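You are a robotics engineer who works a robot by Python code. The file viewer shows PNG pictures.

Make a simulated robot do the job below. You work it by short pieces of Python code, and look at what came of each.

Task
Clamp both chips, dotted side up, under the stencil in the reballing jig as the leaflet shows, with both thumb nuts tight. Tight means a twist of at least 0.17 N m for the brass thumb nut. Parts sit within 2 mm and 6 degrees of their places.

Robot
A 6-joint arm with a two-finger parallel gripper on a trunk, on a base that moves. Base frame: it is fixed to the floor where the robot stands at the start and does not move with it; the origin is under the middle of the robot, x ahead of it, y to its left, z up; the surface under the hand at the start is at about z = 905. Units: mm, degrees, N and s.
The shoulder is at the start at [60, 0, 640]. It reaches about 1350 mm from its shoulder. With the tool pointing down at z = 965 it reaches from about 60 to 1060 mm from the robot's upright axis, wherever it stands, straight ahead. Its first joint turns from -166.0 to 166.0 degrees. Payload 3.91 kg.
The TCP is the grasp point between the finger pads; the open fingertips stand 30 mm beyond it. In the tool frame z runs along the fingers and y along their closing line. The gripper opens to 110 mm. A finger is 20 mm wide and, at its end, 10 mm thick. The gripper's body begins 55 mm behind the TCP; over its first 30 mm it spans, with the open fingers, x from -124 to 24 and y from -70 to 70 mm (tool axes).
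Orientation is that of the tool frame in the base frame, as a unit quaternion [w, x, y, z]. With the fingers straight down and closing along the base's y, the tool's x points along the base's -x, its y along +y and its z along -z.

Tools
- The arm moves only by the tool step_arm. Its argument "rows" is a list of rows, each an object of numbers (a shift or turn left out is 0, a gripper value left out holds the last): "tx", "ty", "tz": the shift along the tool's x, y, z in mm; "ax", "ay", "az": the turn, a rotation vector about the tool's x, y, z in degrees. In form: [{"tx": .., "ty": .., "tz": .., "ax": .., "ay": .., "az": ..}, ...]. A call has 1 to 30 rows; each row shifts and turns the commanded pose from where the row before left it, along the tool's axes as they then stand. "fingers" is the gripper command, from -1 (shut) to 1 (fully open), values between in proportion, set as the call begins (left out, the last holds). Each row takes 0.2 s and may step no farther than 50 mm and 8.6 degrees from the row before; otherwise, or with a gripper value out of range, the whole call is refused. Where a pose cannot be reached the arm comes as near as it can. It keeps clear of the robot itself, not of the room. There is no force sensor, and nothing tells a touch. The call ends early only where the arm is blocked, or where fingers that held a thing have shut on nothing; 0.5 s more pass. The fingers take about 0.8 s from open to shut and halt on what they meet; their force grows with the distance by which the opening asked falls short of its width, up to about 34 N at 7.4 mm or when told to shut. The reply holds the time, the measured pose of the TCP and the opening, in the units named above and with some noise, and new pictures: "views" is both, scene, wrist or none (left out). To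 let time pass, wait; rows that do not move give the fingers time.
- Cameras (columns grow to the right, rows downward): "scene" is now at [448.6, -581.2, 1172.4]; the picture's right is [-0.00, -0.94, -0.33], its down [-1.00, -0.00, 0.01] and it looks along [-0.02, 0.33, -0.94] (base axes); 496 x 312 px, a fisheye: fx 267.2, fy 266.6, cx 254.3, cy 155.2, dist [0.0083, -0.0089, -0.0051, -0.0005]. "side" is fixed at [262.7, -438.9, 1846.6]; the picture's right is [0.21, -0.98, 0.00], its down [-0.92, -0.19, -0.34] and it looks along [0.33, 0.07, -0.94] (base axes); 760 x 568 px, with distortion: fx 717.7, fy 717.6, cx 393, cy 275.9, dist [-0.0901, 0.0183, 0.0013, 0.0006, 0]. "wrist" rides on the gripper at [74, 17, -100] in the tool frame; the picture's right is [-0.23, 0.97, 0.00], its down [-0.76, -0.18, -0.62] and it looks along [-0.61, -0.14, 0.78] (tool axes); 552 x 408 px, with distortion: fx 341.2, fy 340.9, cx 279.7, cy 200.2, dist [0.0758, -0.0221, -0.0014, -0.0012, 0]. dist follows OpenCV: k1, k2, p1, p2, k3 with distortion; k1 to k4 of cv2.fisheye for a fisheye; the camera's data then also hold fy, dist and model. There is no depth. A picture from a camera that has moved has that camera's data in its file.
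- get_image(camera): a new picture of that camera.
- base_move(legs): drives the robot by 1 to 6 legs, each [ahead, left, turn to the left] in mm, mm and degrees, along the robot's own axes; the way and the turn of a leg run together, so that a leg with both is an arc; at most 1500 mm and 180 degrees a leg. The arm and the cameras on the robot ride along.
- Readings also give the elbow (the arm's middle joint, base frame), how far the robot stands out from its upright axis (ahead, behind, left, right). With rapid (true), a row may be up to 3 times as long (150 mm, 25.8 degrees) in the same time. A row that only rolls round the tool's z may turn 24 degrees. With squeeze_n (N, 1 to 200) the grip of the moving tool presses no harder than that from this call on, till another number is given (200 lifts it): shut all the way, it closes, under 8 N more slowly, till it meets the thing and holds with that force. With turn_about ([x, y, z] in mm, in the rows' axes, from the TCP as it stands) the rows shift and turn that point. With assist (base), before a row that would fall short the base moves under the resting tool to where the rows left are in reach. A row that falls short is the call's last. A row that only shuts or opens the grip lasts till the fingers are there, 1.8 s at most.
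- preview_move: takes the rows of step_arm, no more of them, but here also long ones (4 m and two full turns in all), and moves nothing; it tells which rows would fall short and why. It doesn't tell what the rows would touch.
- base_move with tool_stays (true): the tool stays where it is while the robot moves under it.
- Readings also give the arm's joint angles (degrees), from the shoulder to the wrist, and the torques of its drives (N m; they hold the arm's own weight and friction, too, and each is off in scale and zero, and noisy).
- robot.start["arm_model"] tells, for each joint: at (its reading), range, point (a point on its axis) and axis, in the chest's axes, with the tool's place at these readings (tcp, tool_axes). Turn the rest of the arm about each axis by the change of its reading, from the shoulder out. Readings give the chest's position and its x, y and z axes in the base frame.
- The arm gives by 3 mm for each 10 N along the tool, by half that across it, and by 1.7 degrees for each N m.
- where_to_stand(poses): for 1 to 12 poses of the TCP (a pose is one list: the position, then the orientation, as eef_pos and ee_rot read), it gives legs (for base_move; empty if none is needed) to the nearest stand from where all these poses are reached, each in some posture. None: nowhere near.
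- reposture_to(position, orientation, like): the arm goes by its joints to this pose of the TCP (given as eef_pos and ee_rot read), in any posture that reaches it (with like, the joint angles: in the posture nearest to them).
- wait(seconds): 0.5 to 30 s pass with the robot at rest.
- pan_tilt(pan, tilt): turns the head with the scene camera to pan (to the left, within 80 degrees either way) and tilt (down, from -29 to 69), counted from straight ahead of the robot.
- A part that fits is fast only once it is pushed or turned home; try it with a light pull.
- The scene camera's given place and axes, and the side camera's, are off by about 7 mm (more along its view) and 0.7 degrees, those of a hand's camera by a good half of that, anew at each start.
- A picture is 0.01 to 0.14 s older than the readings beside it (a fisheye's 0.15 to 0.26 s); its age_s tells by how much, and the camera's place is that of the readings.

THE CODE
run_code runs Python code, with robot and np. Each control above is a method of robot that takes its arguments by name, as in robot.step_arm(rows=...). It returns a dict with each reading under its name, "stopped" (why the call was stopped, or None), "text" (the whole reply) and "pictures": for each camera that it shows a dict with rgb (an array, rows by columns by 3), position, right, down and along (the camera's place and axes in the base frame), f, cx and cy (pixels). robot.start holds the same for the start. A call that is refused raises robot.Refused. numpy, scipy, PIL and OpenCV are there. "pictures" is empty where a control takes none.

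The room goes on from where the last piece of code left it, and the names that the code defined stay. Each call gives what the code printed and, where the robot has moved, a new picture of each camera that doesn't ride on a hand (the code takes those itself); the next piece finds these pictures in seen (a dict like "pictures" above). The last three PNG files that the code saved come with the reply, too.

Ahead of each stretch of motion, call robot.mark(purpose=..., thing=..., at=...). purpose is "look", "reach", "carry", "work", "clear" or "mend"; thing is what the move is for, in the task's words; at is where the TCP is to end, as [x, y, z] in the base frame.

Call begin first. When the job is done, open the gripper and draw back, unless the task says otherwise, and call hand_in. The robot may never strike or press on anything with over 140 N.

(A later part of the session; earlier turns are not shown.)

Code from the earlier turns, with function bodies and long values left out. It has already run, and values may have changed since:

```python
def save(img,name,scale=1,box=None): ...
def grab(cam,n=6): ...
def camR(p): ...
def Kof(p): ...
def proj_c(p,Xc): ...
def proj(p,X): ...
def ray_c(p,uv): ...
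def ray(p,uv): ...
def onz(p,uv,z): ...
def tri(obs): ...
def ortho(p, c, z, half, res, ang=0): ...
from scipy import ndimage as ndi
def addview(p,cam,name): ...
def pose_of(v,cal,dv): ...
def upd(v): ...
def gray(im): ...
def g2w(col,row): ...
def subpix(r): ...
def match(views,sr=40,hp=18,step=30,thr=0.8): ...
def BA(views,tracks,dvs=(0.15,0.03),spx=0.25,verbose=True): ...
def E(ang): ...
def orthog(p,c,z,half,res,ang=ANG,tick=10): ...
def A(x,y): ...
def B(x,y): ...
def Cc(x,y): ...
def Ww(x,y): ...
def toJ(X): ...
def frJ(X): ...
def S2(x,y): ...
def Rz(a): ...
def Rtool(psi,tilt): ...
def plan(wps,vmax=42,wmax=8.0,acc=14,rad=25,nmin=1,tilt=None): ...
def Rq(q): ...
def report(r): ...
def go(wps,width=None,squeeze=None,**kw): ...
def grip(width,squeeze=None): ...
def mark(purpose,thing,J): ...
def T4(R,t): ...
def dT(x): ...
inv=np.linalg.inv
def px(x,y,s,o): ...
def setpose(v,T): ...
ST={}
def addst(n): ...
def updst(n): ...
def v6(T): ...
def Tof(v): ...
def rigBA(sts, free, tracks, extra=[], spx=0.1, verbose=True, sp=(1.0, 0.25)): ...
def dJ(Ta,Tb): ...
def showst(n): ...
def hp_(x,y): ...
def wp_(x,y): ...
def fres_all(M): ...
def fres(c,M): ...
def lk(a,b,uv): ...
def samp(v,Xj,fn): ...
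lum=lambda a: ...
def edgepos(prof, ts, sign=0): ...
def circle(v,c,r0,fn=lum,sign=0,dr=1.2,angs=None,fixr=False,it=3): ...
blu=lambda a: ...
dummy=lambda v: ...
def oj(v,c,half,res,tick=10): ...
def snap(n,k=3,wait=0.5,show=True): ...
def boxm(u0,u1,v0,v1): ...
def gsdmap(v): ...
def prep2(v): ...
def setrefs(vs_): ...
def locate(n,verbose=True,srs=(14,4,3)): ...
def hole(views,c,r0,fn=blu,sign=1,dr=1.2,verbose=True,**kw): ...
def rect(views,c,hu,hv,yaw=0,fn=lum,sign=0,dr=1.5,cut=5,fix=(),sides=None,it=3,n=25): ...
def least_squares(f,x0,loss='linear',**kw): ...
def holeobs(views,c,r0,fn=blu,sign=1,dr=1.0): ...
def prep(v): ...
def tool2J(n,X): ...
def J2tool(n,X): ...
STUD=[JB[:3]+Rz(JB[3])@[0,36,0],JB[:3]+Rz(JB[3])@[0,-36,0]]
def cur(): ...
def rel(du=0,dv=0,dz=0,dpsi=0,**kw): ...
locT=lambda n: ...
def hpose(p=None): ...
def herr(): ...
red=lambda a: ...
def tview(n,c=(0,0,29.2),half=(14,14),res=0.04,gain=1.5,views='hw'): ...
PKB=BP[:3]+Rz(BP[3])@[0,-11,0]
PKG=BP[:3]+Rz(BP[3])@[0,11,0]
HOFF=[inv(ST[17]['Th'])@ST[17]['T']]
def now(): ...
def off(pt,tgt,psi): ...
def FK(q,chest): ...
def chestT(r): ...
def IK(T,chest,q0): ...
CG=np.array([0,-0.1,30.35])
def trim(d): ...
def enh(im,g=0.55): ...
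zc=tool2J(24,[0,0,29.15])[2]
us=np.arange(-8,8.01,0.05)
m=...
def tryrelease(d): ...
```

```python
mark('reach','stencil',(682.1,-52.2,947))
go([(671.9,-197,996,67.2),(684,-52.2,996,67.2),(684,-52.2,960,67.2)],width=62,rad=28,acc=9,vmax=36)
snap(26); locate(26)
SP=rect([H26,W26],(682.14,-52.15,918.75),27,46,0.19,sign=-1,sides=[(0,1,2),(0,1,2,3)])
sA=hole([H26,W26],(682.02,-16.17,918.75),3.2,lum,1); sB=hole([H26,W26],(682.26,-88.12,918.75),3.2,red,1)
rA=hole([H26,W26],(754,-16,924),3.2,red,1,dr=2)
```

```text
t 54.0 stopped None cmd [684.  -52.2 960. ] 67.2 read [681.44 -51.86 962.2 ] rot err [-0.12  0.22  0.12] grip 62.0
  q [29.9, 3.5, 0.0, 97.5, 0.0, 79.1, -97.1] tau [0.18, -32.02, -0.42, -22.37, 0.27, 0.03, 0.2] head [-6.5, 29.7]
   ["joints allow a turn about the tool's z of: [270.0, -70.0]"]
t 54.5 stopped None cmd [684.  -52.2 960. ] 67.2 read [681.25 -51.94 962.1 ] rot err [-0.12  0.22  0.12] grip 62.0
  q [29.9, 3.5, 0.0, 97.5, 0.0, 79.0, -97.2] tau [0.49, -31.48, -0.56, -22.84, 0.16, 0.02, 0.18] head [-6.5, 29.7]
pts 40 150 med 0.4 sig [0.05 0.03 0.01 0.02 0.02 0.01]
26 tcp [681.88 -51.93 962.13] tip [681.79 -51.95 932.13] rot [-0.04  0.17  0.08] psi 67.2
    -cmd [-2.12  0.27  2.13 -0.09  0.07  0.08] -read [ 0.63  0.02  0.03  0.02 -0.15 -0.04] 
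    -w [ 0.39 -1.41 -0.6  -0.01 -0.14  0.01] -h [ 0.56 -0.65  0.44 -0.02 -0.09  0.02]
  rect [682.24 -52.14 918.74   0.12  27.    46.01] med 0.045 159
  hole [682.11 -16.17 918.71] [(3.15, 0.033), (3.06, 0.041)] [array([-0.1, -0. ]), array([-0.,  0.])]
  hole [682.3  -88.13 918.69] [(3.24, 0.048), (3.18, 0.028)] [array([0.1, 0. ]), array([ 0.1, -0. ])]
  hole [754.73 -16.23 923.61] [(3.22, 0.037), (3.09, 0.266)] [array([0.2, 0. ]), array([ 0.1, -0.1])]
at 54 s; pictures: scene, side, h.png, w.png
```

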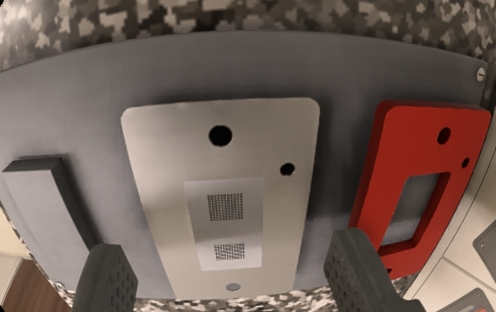

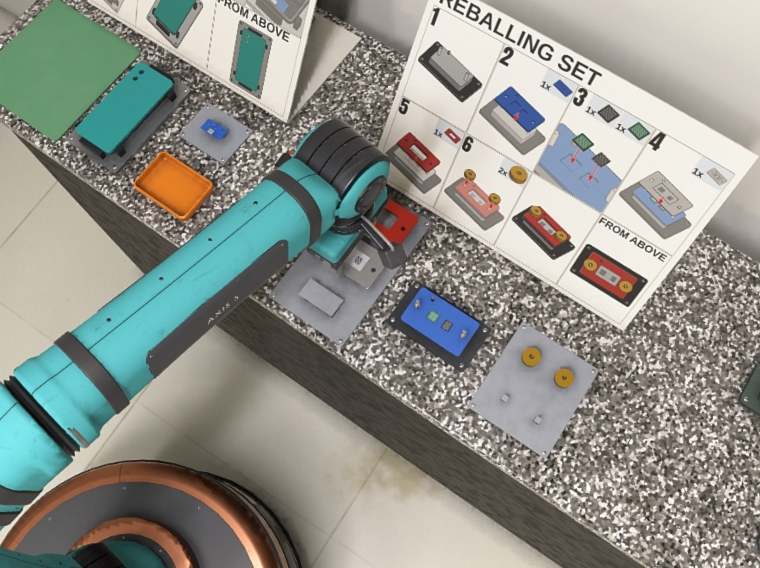

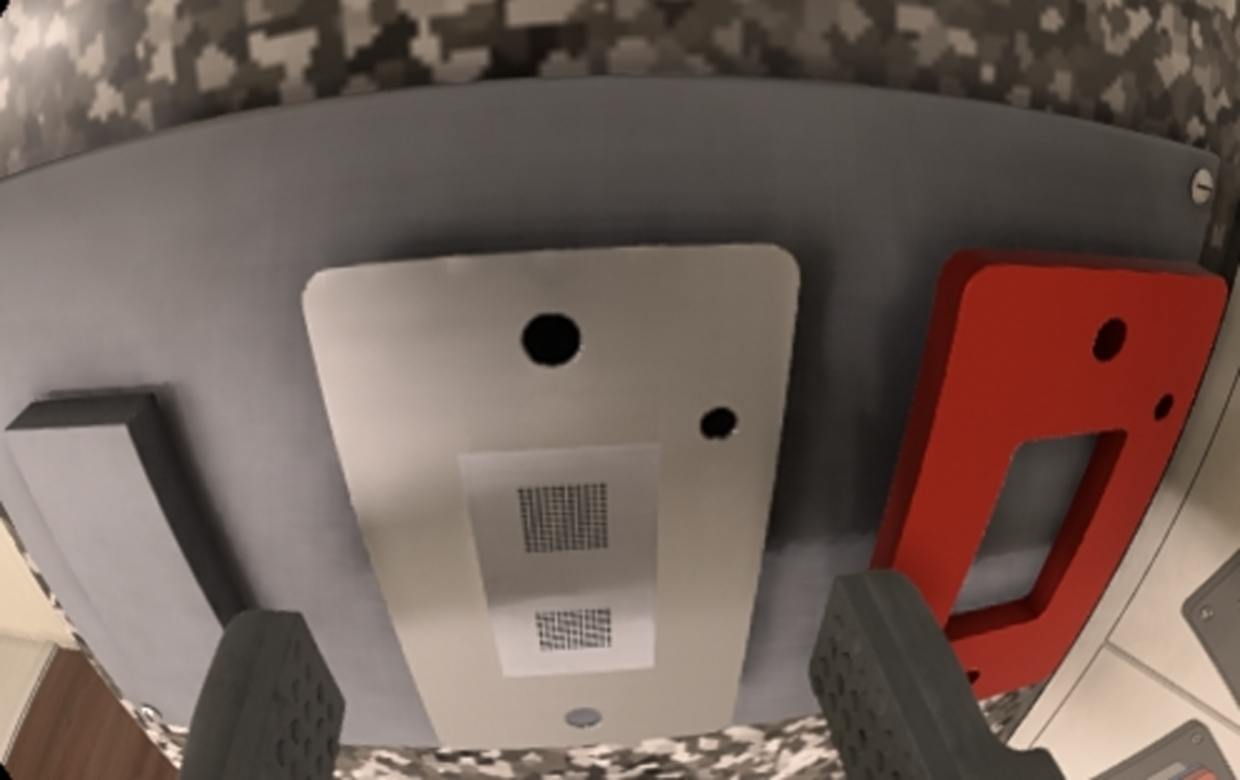

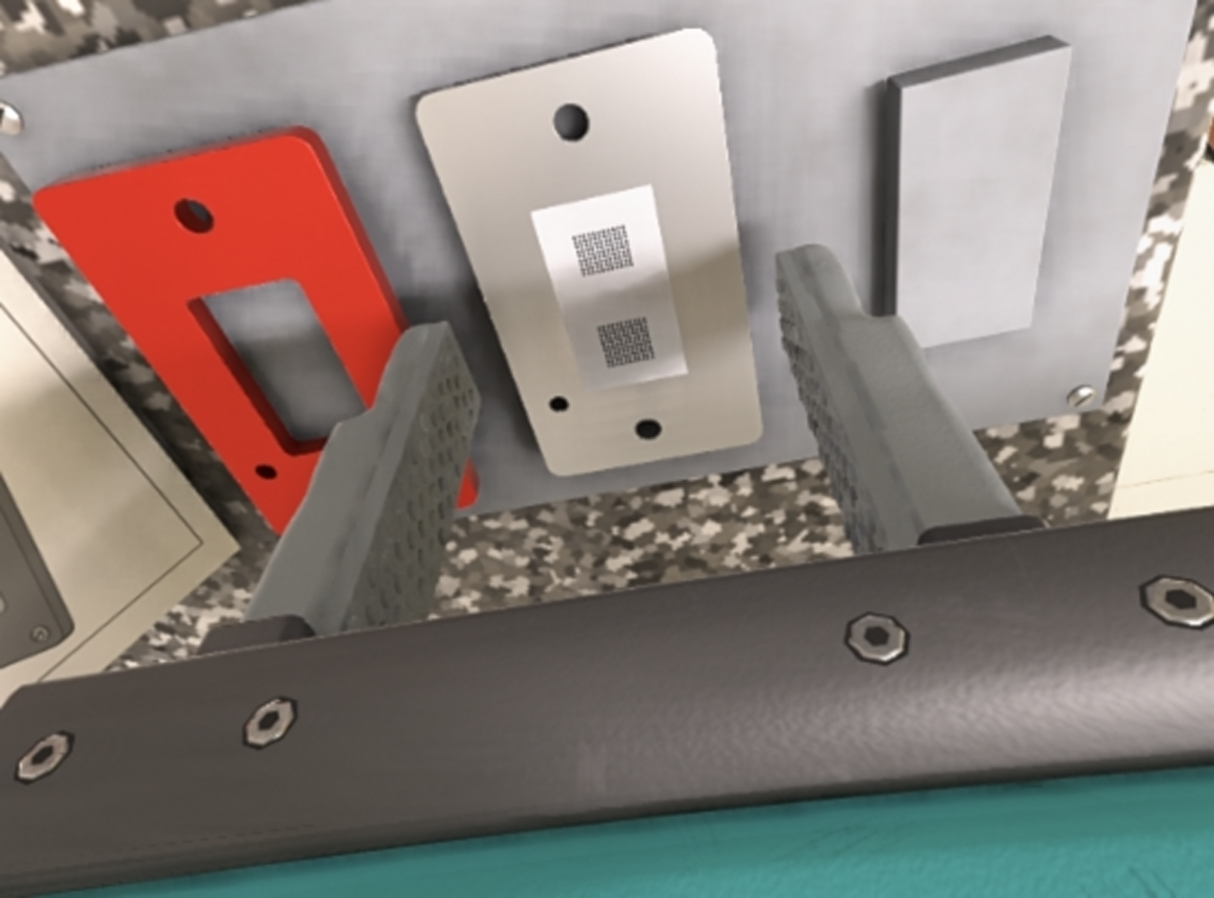

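```python
HOFF[0]=inv(ST[26]['Th'])@ST[26]['T']
go([(684.2,-52.3,945.2,67.1)],vmax=5,acc=2.5)
tip=toJ((now()@[0,0,30,1])[:3]); print(tip)
if 915.8<tip[2]<917.6:
    grip(0,squeeze=12)
snap(27); locate(27,srs=(8,3))
```

```text
t 55.6 stopped None cmd [684.2 -52.3 945.2] 67.1 read [681.31 -51.05 946.6 ] rot err [-0.11  0.22  0.22] grip 62.0
  q [29.8, 3.7, 0.0, 98.8, 0.0, 77.5, -97.0] tau [-0.38, -31.36, -0.44, -21.99, 0.14, -0.01, 0.26] head [-6.5, 29.7]
   ["joints allow a turn about the tool's z of: [270.0, -70.0]"]
[682.26 -50.77 917.53]
t 56.7 stopped None cmd [684.2 -52.3 945.2] 67.1 read [682.71 -52.3  946.6 ] rot err [0.08 0.09 0.22] grip 53.3
  q [29.8, 3.7, 0.0, 98.8, 0.1, 77.4, -97.1] tau [0.23, -31.44, -0.75, -22.49, 0.19, 0.13, 0.26] head [-6.5, 29.7]
   ["joints allow a turn about the tool's z of: [270.0, -70.0]"]
t 57.2 stopped None cmd [684.2 -52.3 945.2] 67.1 read [682.66 -52.43 946.6 ] rot err [ 0.11 -0.07  0.15] grip 53.3
  q [29.9, 3.7, 0.0, 98.9, 0.1, 77.3, -97.1] tau [-0.05, -32.19, -0.35, -22.34, 0.12, 0.06, 0.25] head [-6.5, 29.7]
pts 5 77 med 0.4 sig [0.15 0.08 0.27 0.03 0.2  0.03]
27 tcp [682.89 -51.46 946.95] tip [682.93 -51.3  916.95] rot [ 0.3  -0.08  0.17] psi 67.1
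    -cmd [-1.31  0.84  1.75  0.25 -0.18  0.16] -read [ 0.23  0.97  0.35  0.14 -0.11  0.01] 
    -w [ 0.08 -1.16  1.36  0.29  0.    0.02] -h [ 0.54 -0.93  0.09  0.26 -0.09  0.01]
at 57 s; pictures: scene, side, h.png, w.png
```

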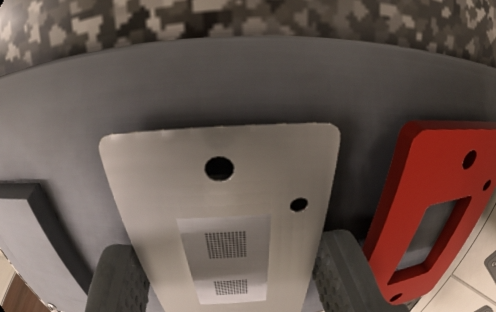

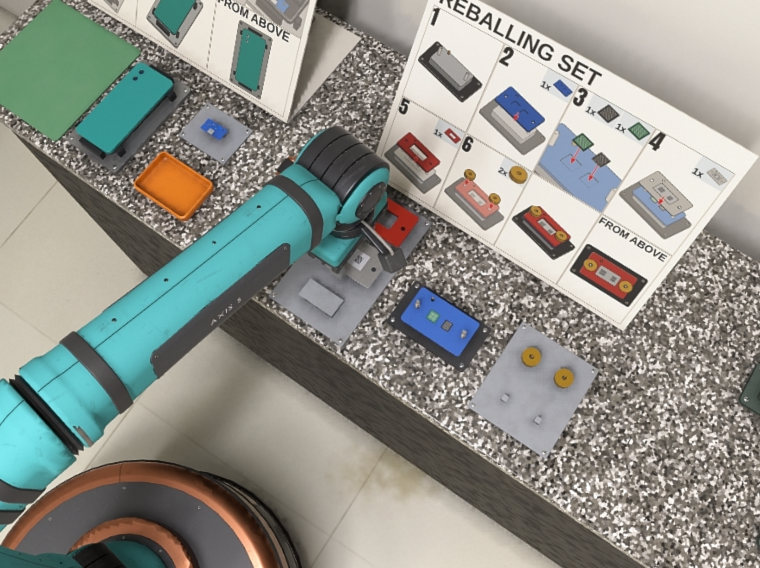

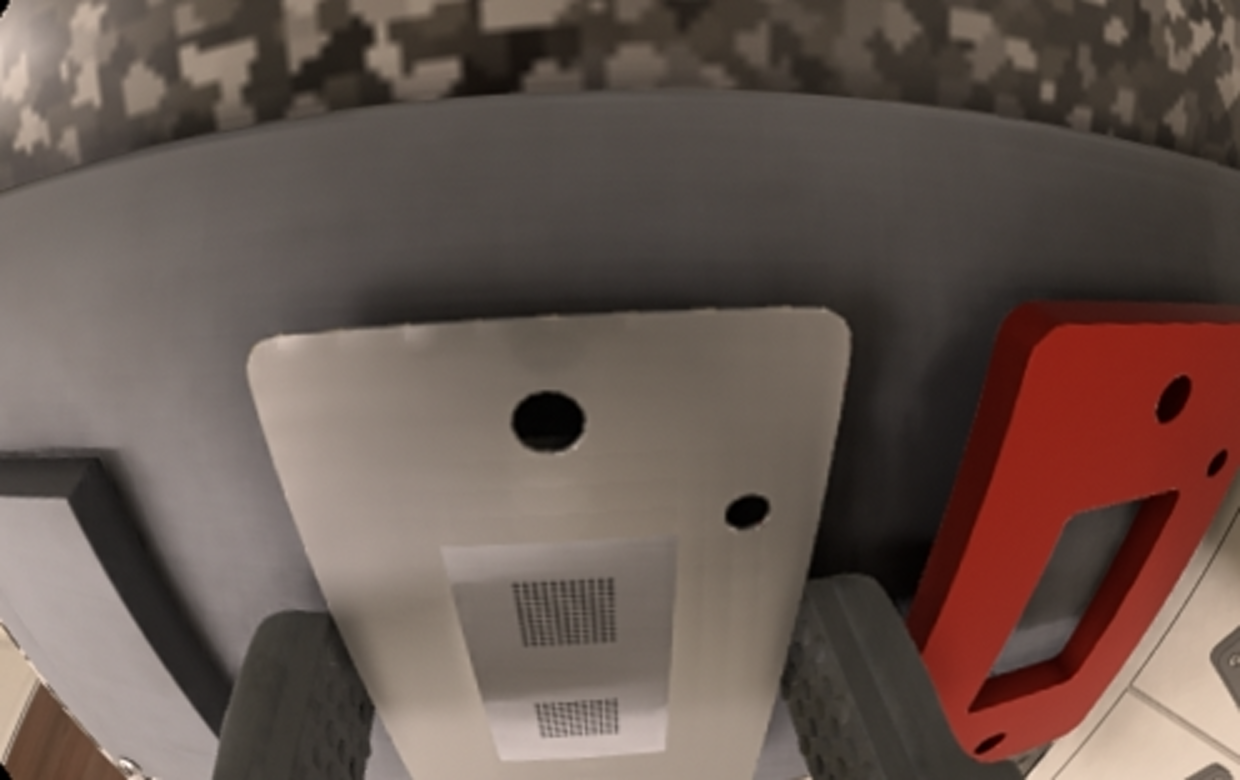

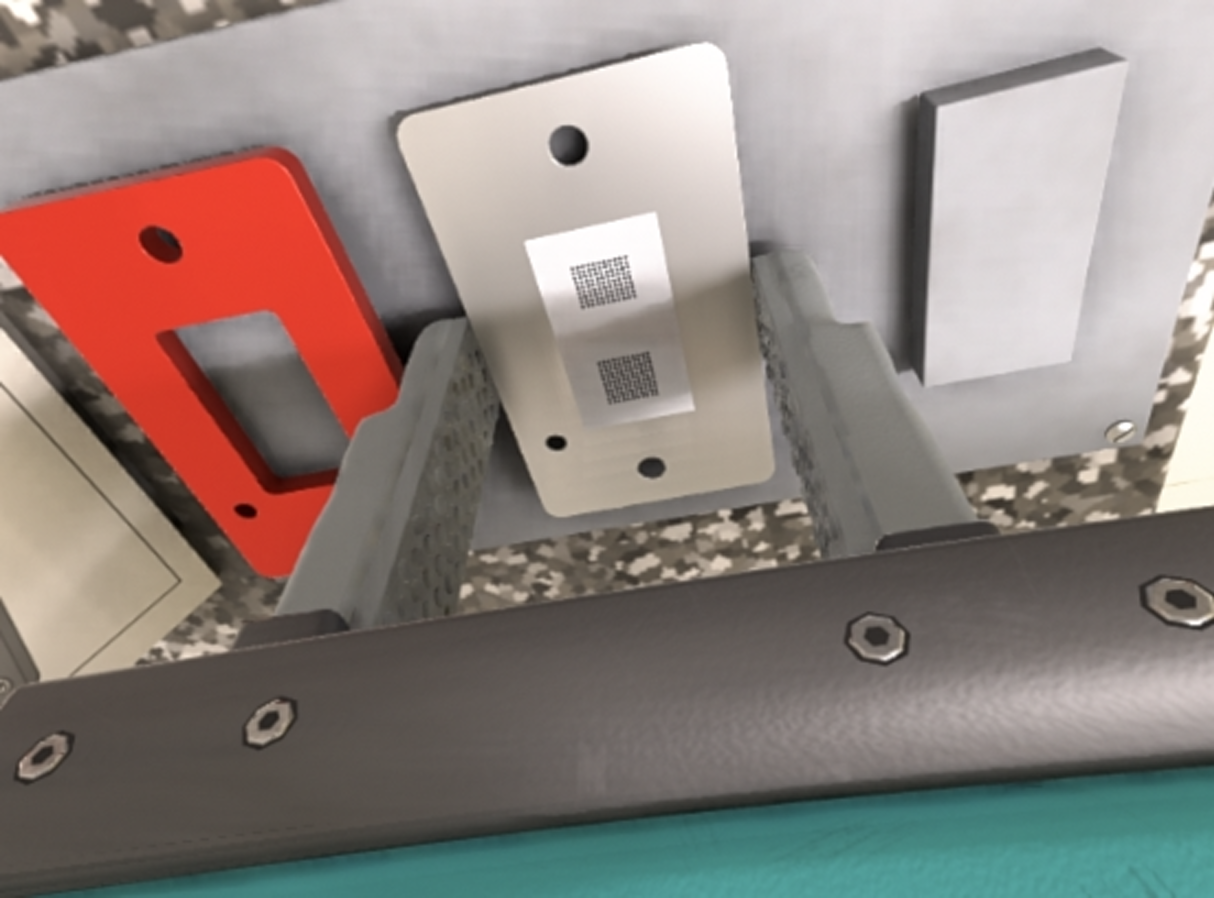

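```python
mark('carry','stencil',(670.5,-203.1,961.5))
go([(684.2,-53,1000,67.1),(672.8,-203.3,1000,67.05),(672.8,-203.3,980,67.05)],rad=32,vmax=34,acc=9)
snap(28); locate(28); HOFF[0]=inv(ST[28]['Th'])@ST[28]['T']
a=hole([H28,W28],tool2J(28,[-34.9,-0.1,28.6]),3.2,red,0)
p_=hole([H28,W28],tool2J(28,[-22.9,-19.1,28.6]),2.3,red,0)
b=circle(W28,tool2J(28,[37.1,-0.1,28.6]),3.2,red,0); print(b)
HT=J2tool(28,[a,b[0]]); print(HT,J2tool(28,p_),np.linalg.norm(a-b[0])); print(tool2J(28,HT)-STUD)
```

```text
t 59.5 stopped None cmd [ 672.8 -203.3  980. ] 67.05 read [ 670.72 -203.72  980.2 ] rot err [ 0.11 -0.07  0.2 ] grip 53.3
  q [43.3, 5.7, 0.0, 93.0, 0.1, 81.2, -110.6] tau [-0.46, -34.58, -0.89, -22.37, 0.09, -0.01, 0.23] head [-6.5, 29.7]
   ["joints allow a turn about the tool's z of: [280.0, -60.0]"]
t 60.0 stopped None cmd [ 672.8 -203.3  980. ] 67.05 read [ 670.7  -203.41  980.2 ] rot err [ 0.11 -0.07  0.2 ] grip 53.3
  q [43.3, 5.7, 0.0, 93.0, 0.1, 81.2, -110.5] tau [-0.17, -34.47, -0.47, -23.06, 0.15, 0.18, 0.24] head [-6.5, 29.7]
pts 452 365 med 0.29 sig [0.01 0.01 0.01 0.   0.01 0.  ]
28 tcp [ 671.45 -203.15  980.87] tip [ 671.5  -203.12  950.87] rot [ 0.05 -0.09  0.2 ] psi 67.05
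    -cmd [-1.35  0.15  0.87 -0.   -0.19  0.2 ] -read [ 0.76  0.26  0.67 -0.11 -0.12 -0.01] 
    -w [ 0.18 -0.98 -0.27 -0.06  0.05 -0.01] -h [ 0.23 -0.69  0.5   0.01 -0.11 -0.01]
  hole [ 671.56 -168.01  952.88] [(3.18, 0.033), (3.32, 0.091)] [array([0.3, 0. ]), array([ 0.1, -0. ])]
  hole [ 690.49 -180.    953.05] [(2.27, 0.05), (2.2, 0.023)] [array([0., 0.]), array([ 0., -0.])]
(array([ 671.6 , -239.96,  952.24]), np.float64(3.2036578742806237), 0.02140314455095839)
[[-35.11  -0.22  28.02]
 [ 36.84   0.05  28.6 ]] [-23.04 -19.1   27.87] 71.95459116263335
[[ 1.13  0.17 25.8 ]
 [ 1.02  0.21 25.16]]
at 60 s; pictures: scene, side, h.png, w.png
```

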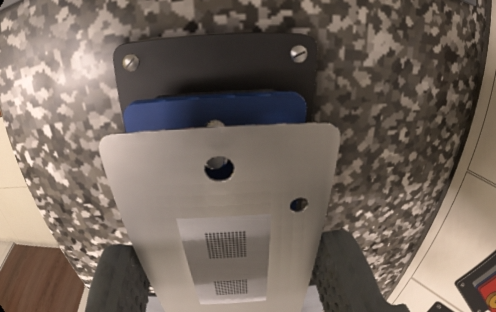

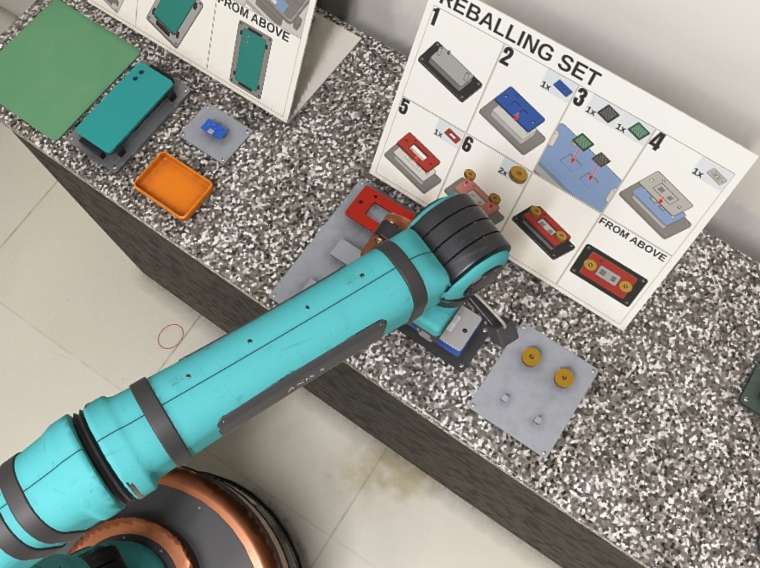

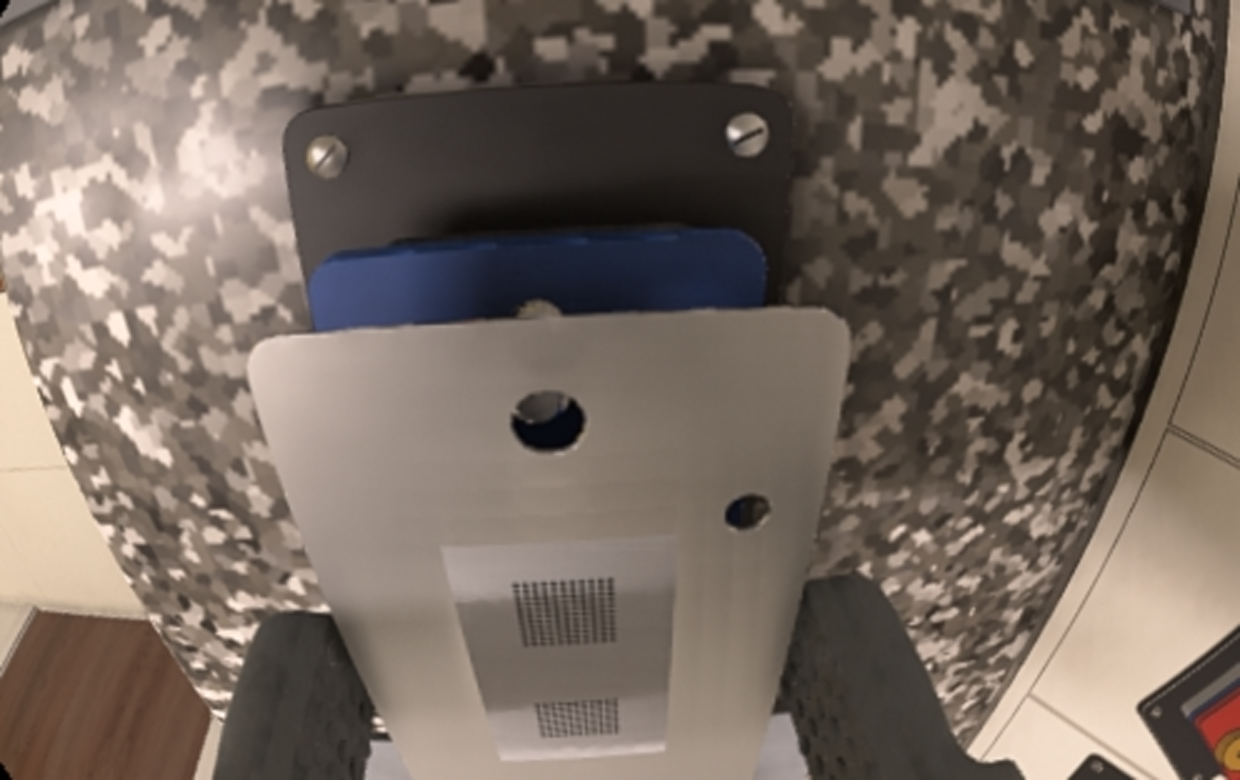

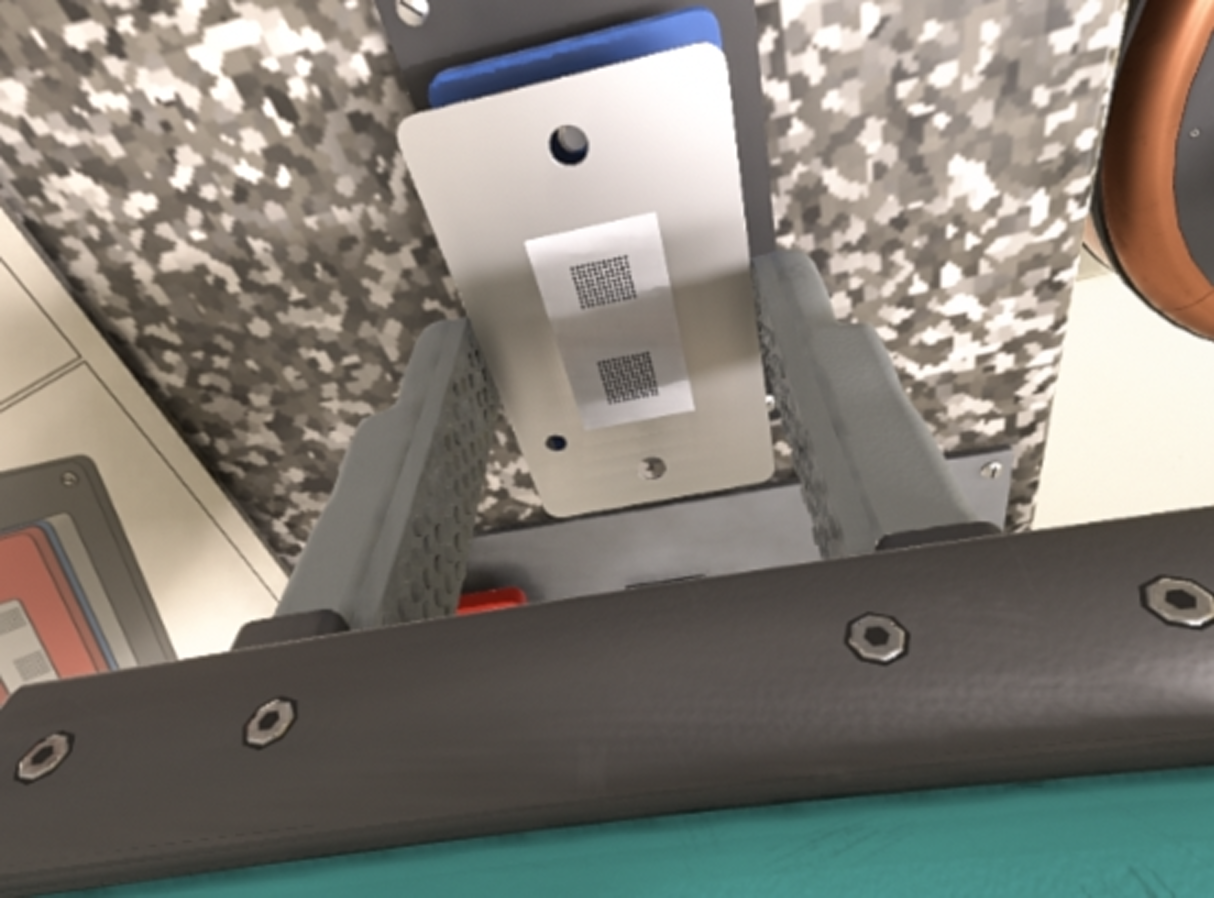

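```python
HT[1]=[36.95,0.05,28.1]; CS=HT.mean(0); JC=np.mean(STUD,0)
trim([-0.8,-0.15,-2.9]); e=off(CS,JC,67.15); print(e)
```

```text
step [-0.8  -0.15 -2.9 ] t 60.7 None tau [0.02, -34.28, -0.04, -22.26, 0.12, 0.05, 0.26] err [-1.29 -0.23  1.27]
[ 0.34 -0.4  23.23  0.09]
at 61 s; pictures: scene, side
```

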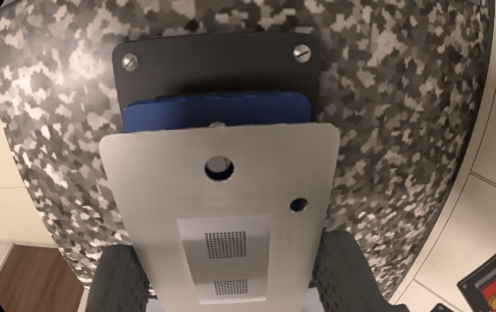

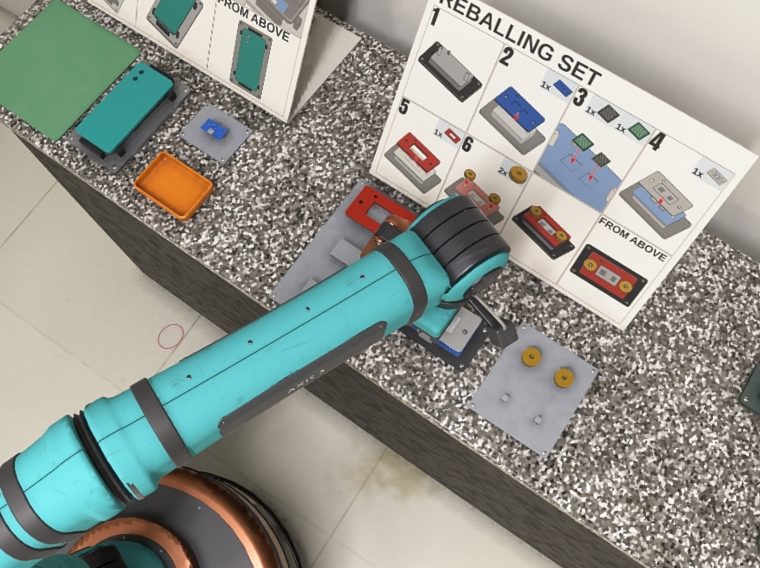

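```python
c=cur()
go([c+[-0.2,0.35,-1,0],c+[-0.2,0.35,-4.5,0]],vmax=2,acc=2,rad=1)
snap(29,show=False); locate(29,srs=(8,3))
print(tool2J(29,HT)-STUD)
sh=[lk(W28,W29,uv)-uv for uv in (wp_(603,282),wp_(628,378),wp_(527,241))]+[lk(H28,H29,uv)-uv for uv in (hp_(565,610),)]
print(np.array(sh))
if np.abs(sh).max()<1.5 and (tool2J(29,CS)[2]<947.5):
    dz=961.7-toJ(ST[29]['T'][:3,3])[2]
    rel(0,0,dz,vmax=3.5,acc=2)
snap(30); locate(30,srs=(8,3)); print(tool2J(30,HT)-STUD)
```

```text
t 61.7 stopped None cmd [ 671.8 -203.1  972.6] 67.05 read [ 669.22 -204.8   975.2 ] rot err [ 0.11 -0.07  0.2 ] grip 53.3
  q [43.4, 5.6, 0.0, 93.7, 0.1, 80.5, -110.7] tau [0.88, -33.83, -0.44, -22.97, 0.09, -0.01, 0.24] head [-6.5, 29.7]
   ["joints allow a turn about the tool's z of: [280.0, -60.0]"]
t 62.2 stopped None cmd [ 671.8 -203.1  972.6] 67.05 read [ 669.22 -204.8   975.2 ] rot err [ 0.11 -0.07  0.2 ] grip 53.3
  q [43.4, 5.7, 0.0, 93.7, 0.1, 80.5, -110.7] tau [0.79, -33.09, -0.3, -23.22, -0.09, -0.08, 0.25] head [-6.5, 29.7]
pts 464 366 med 0.58 sig [0.01 0.01 0.01 0.   0.01 0.  ]
29 tcp [ 670.08 -203.76  974.67] tip [ 670.12 -203.71  944.67] rot [ 0.09 -0.09  0.2 ] psi 67.05
    -cmd [-1.72 -0.66  2.07  0.04 -0.19  0.2 ] -read [ 0.86  1.04 -0.53 -0.07 -0.12 -0.  ] 
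    -w [ 0.04 -1.02 -0.74 -0.05 -0.15  0.03] -h [ 0.29 -0.62  0.55 -0.01 -0.12 -0.01]
[[-0.24 -0.43 19.63]
 [-0.35 -0.49 19.44]]
[[ 0.04  0.14]
 [-0.09 -0.17]
 [-0.17  0.22]
 [-0.01 -0.01]]
t 63.5 stopped None cmd [ 671.8  -203.1   959.63] 67.05 read [ 670.47 -202.63  960.3 ] rot err [ 0.01 -0.    0.11] grip 53.3
  q [43.3, 5.7, 0.0, 94.9, 0.0, 79.2, -110.5] tau [-1.15, -34.4, -0.14, -21.9, 0.34, 0.08, 0.23] head [-6.5, 29.7]
   ["joints allow a turn about the tool's z of: [280.0, -60.0]"]
t 64.0 stopped None cmd [ 671.8  -203.1   959.63] 67.05 read [ 670.47 -202.63  960.2 ] rot err [ 0.01 -0.    0.11] grip 53.3
  q [43.2, 5.7, 0.0, 94.9, 0.0, 79.2, -110.4] tau [-1.62, -33.87, -0.4, -21.58, 0.54, 0.19, 0.28] head [-6.5, 29.7]
pts 471 359 med 0.62 sig [0.01 0.01 0.01 0.   0.01 0.  ]
30 tcp [ 670.1  -202.75  961.98] tip [ 670.15 -202.76  931.98] rot [-0.03 -0.1   0.13] psi 67.05
    -cmd [-1.7   0.35  2.35 -0.08 -0.2   0.13] -read [-0.37 -0.12  1.78 -0.09 -0.2   0.03] 
    -w [-0.49 -0.49  1.06  0.07 -0.1   0.02] -h [ 0.3  -0.65  0.52  0.02 -0.1  -0.  ]
[[-0.17  0.53  6.87]
 [-0.36  0.46  6.82]]
at 64 s; pictures: scene, side, h.png, w.png
```

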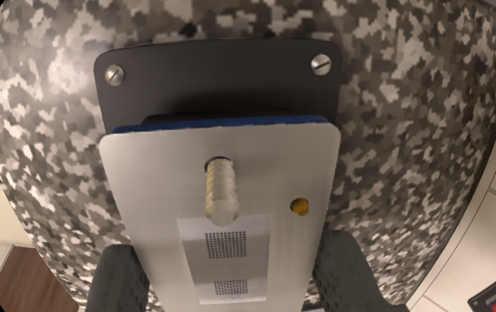

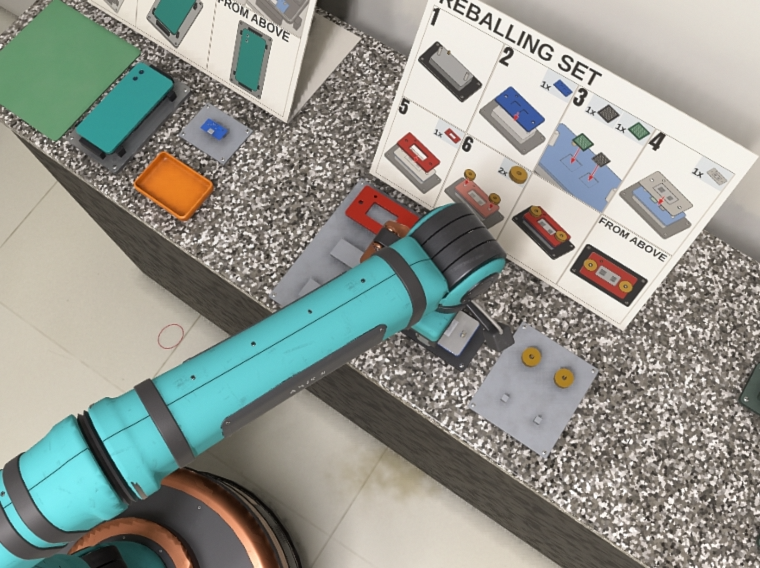

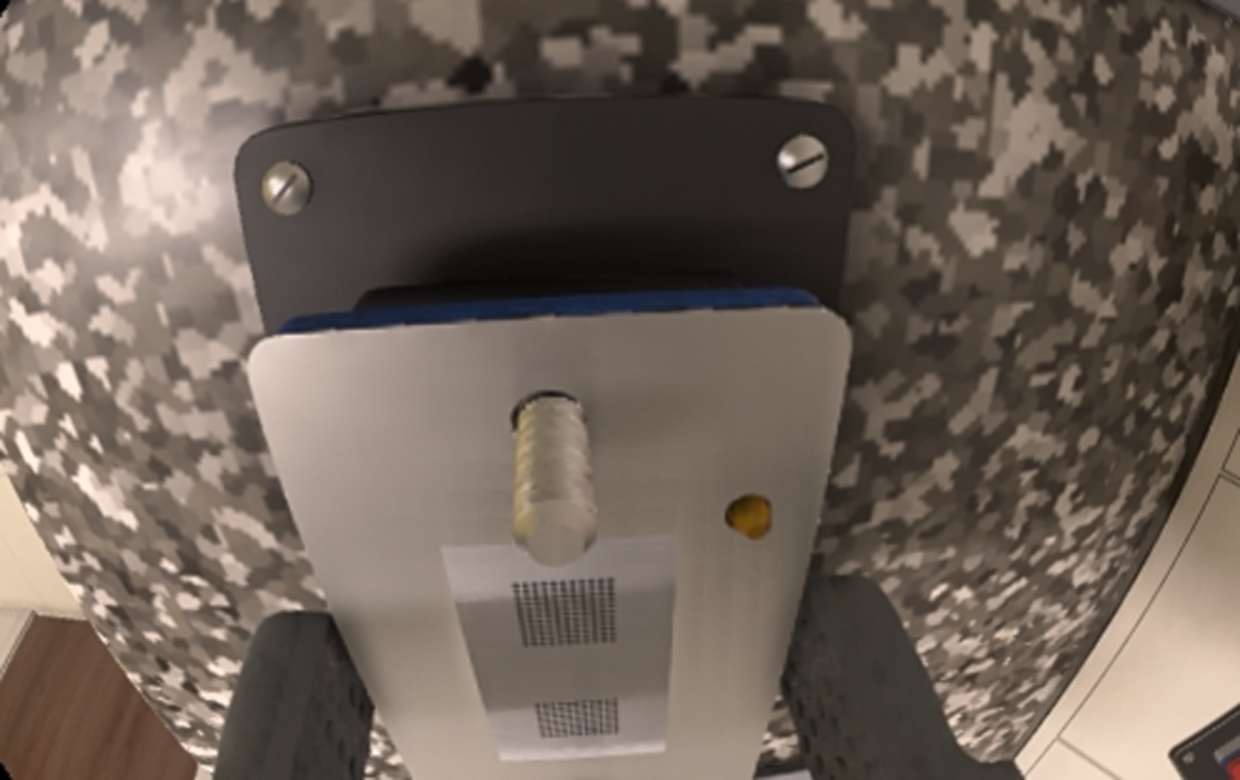

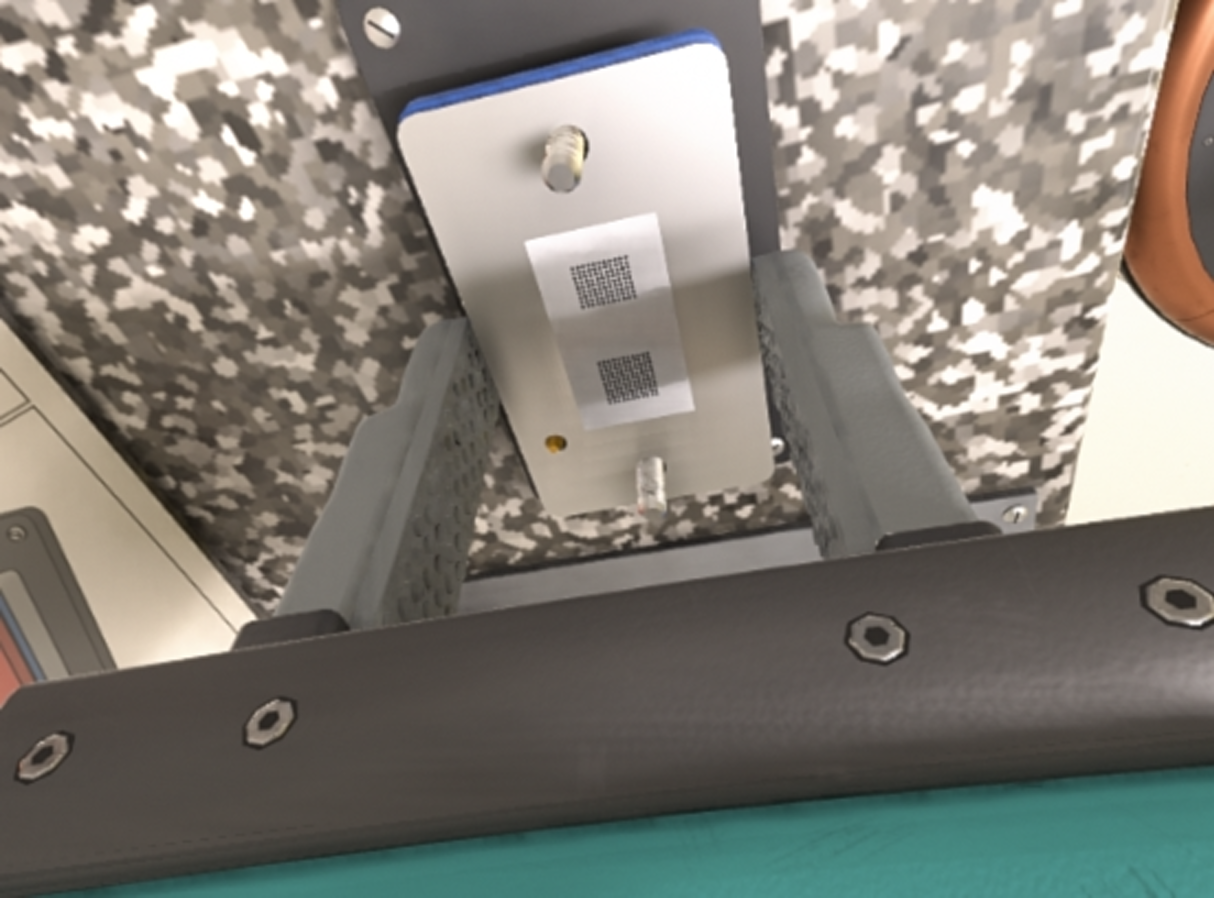

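```python
rel(0,-0.5,-1.0)
mark('clear','stencil',(670.3,-203,990))
grip(66)
snap(31); locate(31,srs=(8,3))
sp=rect([H31,W31],(670.3,-204,931.7),27,46,0.1,fn=red,sign=-1,sides=[(0,1,2),(0,1,3)],fix=(4,5))
save(np.vstack([oj(v,sp[:3],(52,30),0.085,10) for v in (H31,W31)]),'a.png')
RP=rect([H26,W26],(754.3,-52.1,924.1),27,46,0.1,fn=red,sign=-1,sides=[(1,2),(1,3)],fix=(4,5))
print(circle(W26,(754.3,-88,924.1),3.2,red,1),circle(H26,(754.3,-16,924.1),3.2,red,1),circle(W4,(754.3,-16,924.1),3.2,red,1))
```

```text
t 64.4 stopped None cmd [ 671.8  -203.6   958.63] 67.05 read [ 671.05 -203.48  961.4 ] rot err [ 0.01 -0.    0.11] grip 53.3
  q [43.3, 5.8, 0.0, 94.9, 0.1, 79.1, -110.5] tau [0.31, -32.73, -0.8, -21.28, 0.19, -0.01, 0.21] head [-6.5, 29.7]
   ["joints allow a turn about the tool's z of: [280.0, -60.0]"]
t 65.0 stopped None cmd [ 671.8  -203.6   958.63] 67.05 read [ 670.08 -202.47  959.7 ] rot err [0.08 0.09 0.11] grip 66.5
  q [43.3, 5.7, 0.0, 95.1, 0.1, 79.1, -110.5] tau [-0.43, -33.88, -0.84, -22.05, 0.09, 0.13, 0.27] head [-6.5, 29.7]
   ["joints allow a turn about the tool's z of: [280.0, -60.0]"]
t 65.5 stopped None cmd [ 671.8  -203.6   958.63] 67.05 read [ 669.99 -202.51  959.8 ] rot err [0.08 0.09 0.11] grip 66.5
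  q [43.3, 5.7, 0.0, 95.1, 0.1, 79.1, -110.5] tau [-0.08, -33.63, -0.66, -22.37, 0.22, 0.04, 0.2] head [-6.5, 29.7]
pts 417 323 med 0.59 sig [0.01 0.01 0.01 0.   0.01 0.  ]
31 tcp [ 669.64 -202.53  960.77] tip [ 669.67 -202.5   930.77] rot [ 0.05 -0.05  0.19] psi 67.05
    -cmd [-2.16  1.07  2.14  0.   -0.15  0.19] -read [-0.35 -0.01  0.97 -0.07 -0.25  0.08] 
    -w [ 0.98 -0.94  0.33 -0.02 -0.1   0.01] -h [ 0.34 -0.69  0.5   0.   -0.1  -0.  ]
  rect [ 670.53 -203.73  931.89    0.01   27.     46.  ] med 0.053 130
  rect [753.88 -51.93 924.52   0.2   27.    46.  ] med 0.057 76
(array([754.25, -87.95, 924.1 ]), np.float64(3.226050905822142), 0.03837521093753184) (array([754.05, -15.97, 924.1 ]), np.float64(3.198419621216212), 0.037129743254614975) (array([754.03, -15.9 , 924.1 ]), np.float64(3.087788786312664), 0.04310089134268958)
at 66 s; pictures: scene, side, h.png, w.png, a.png
```

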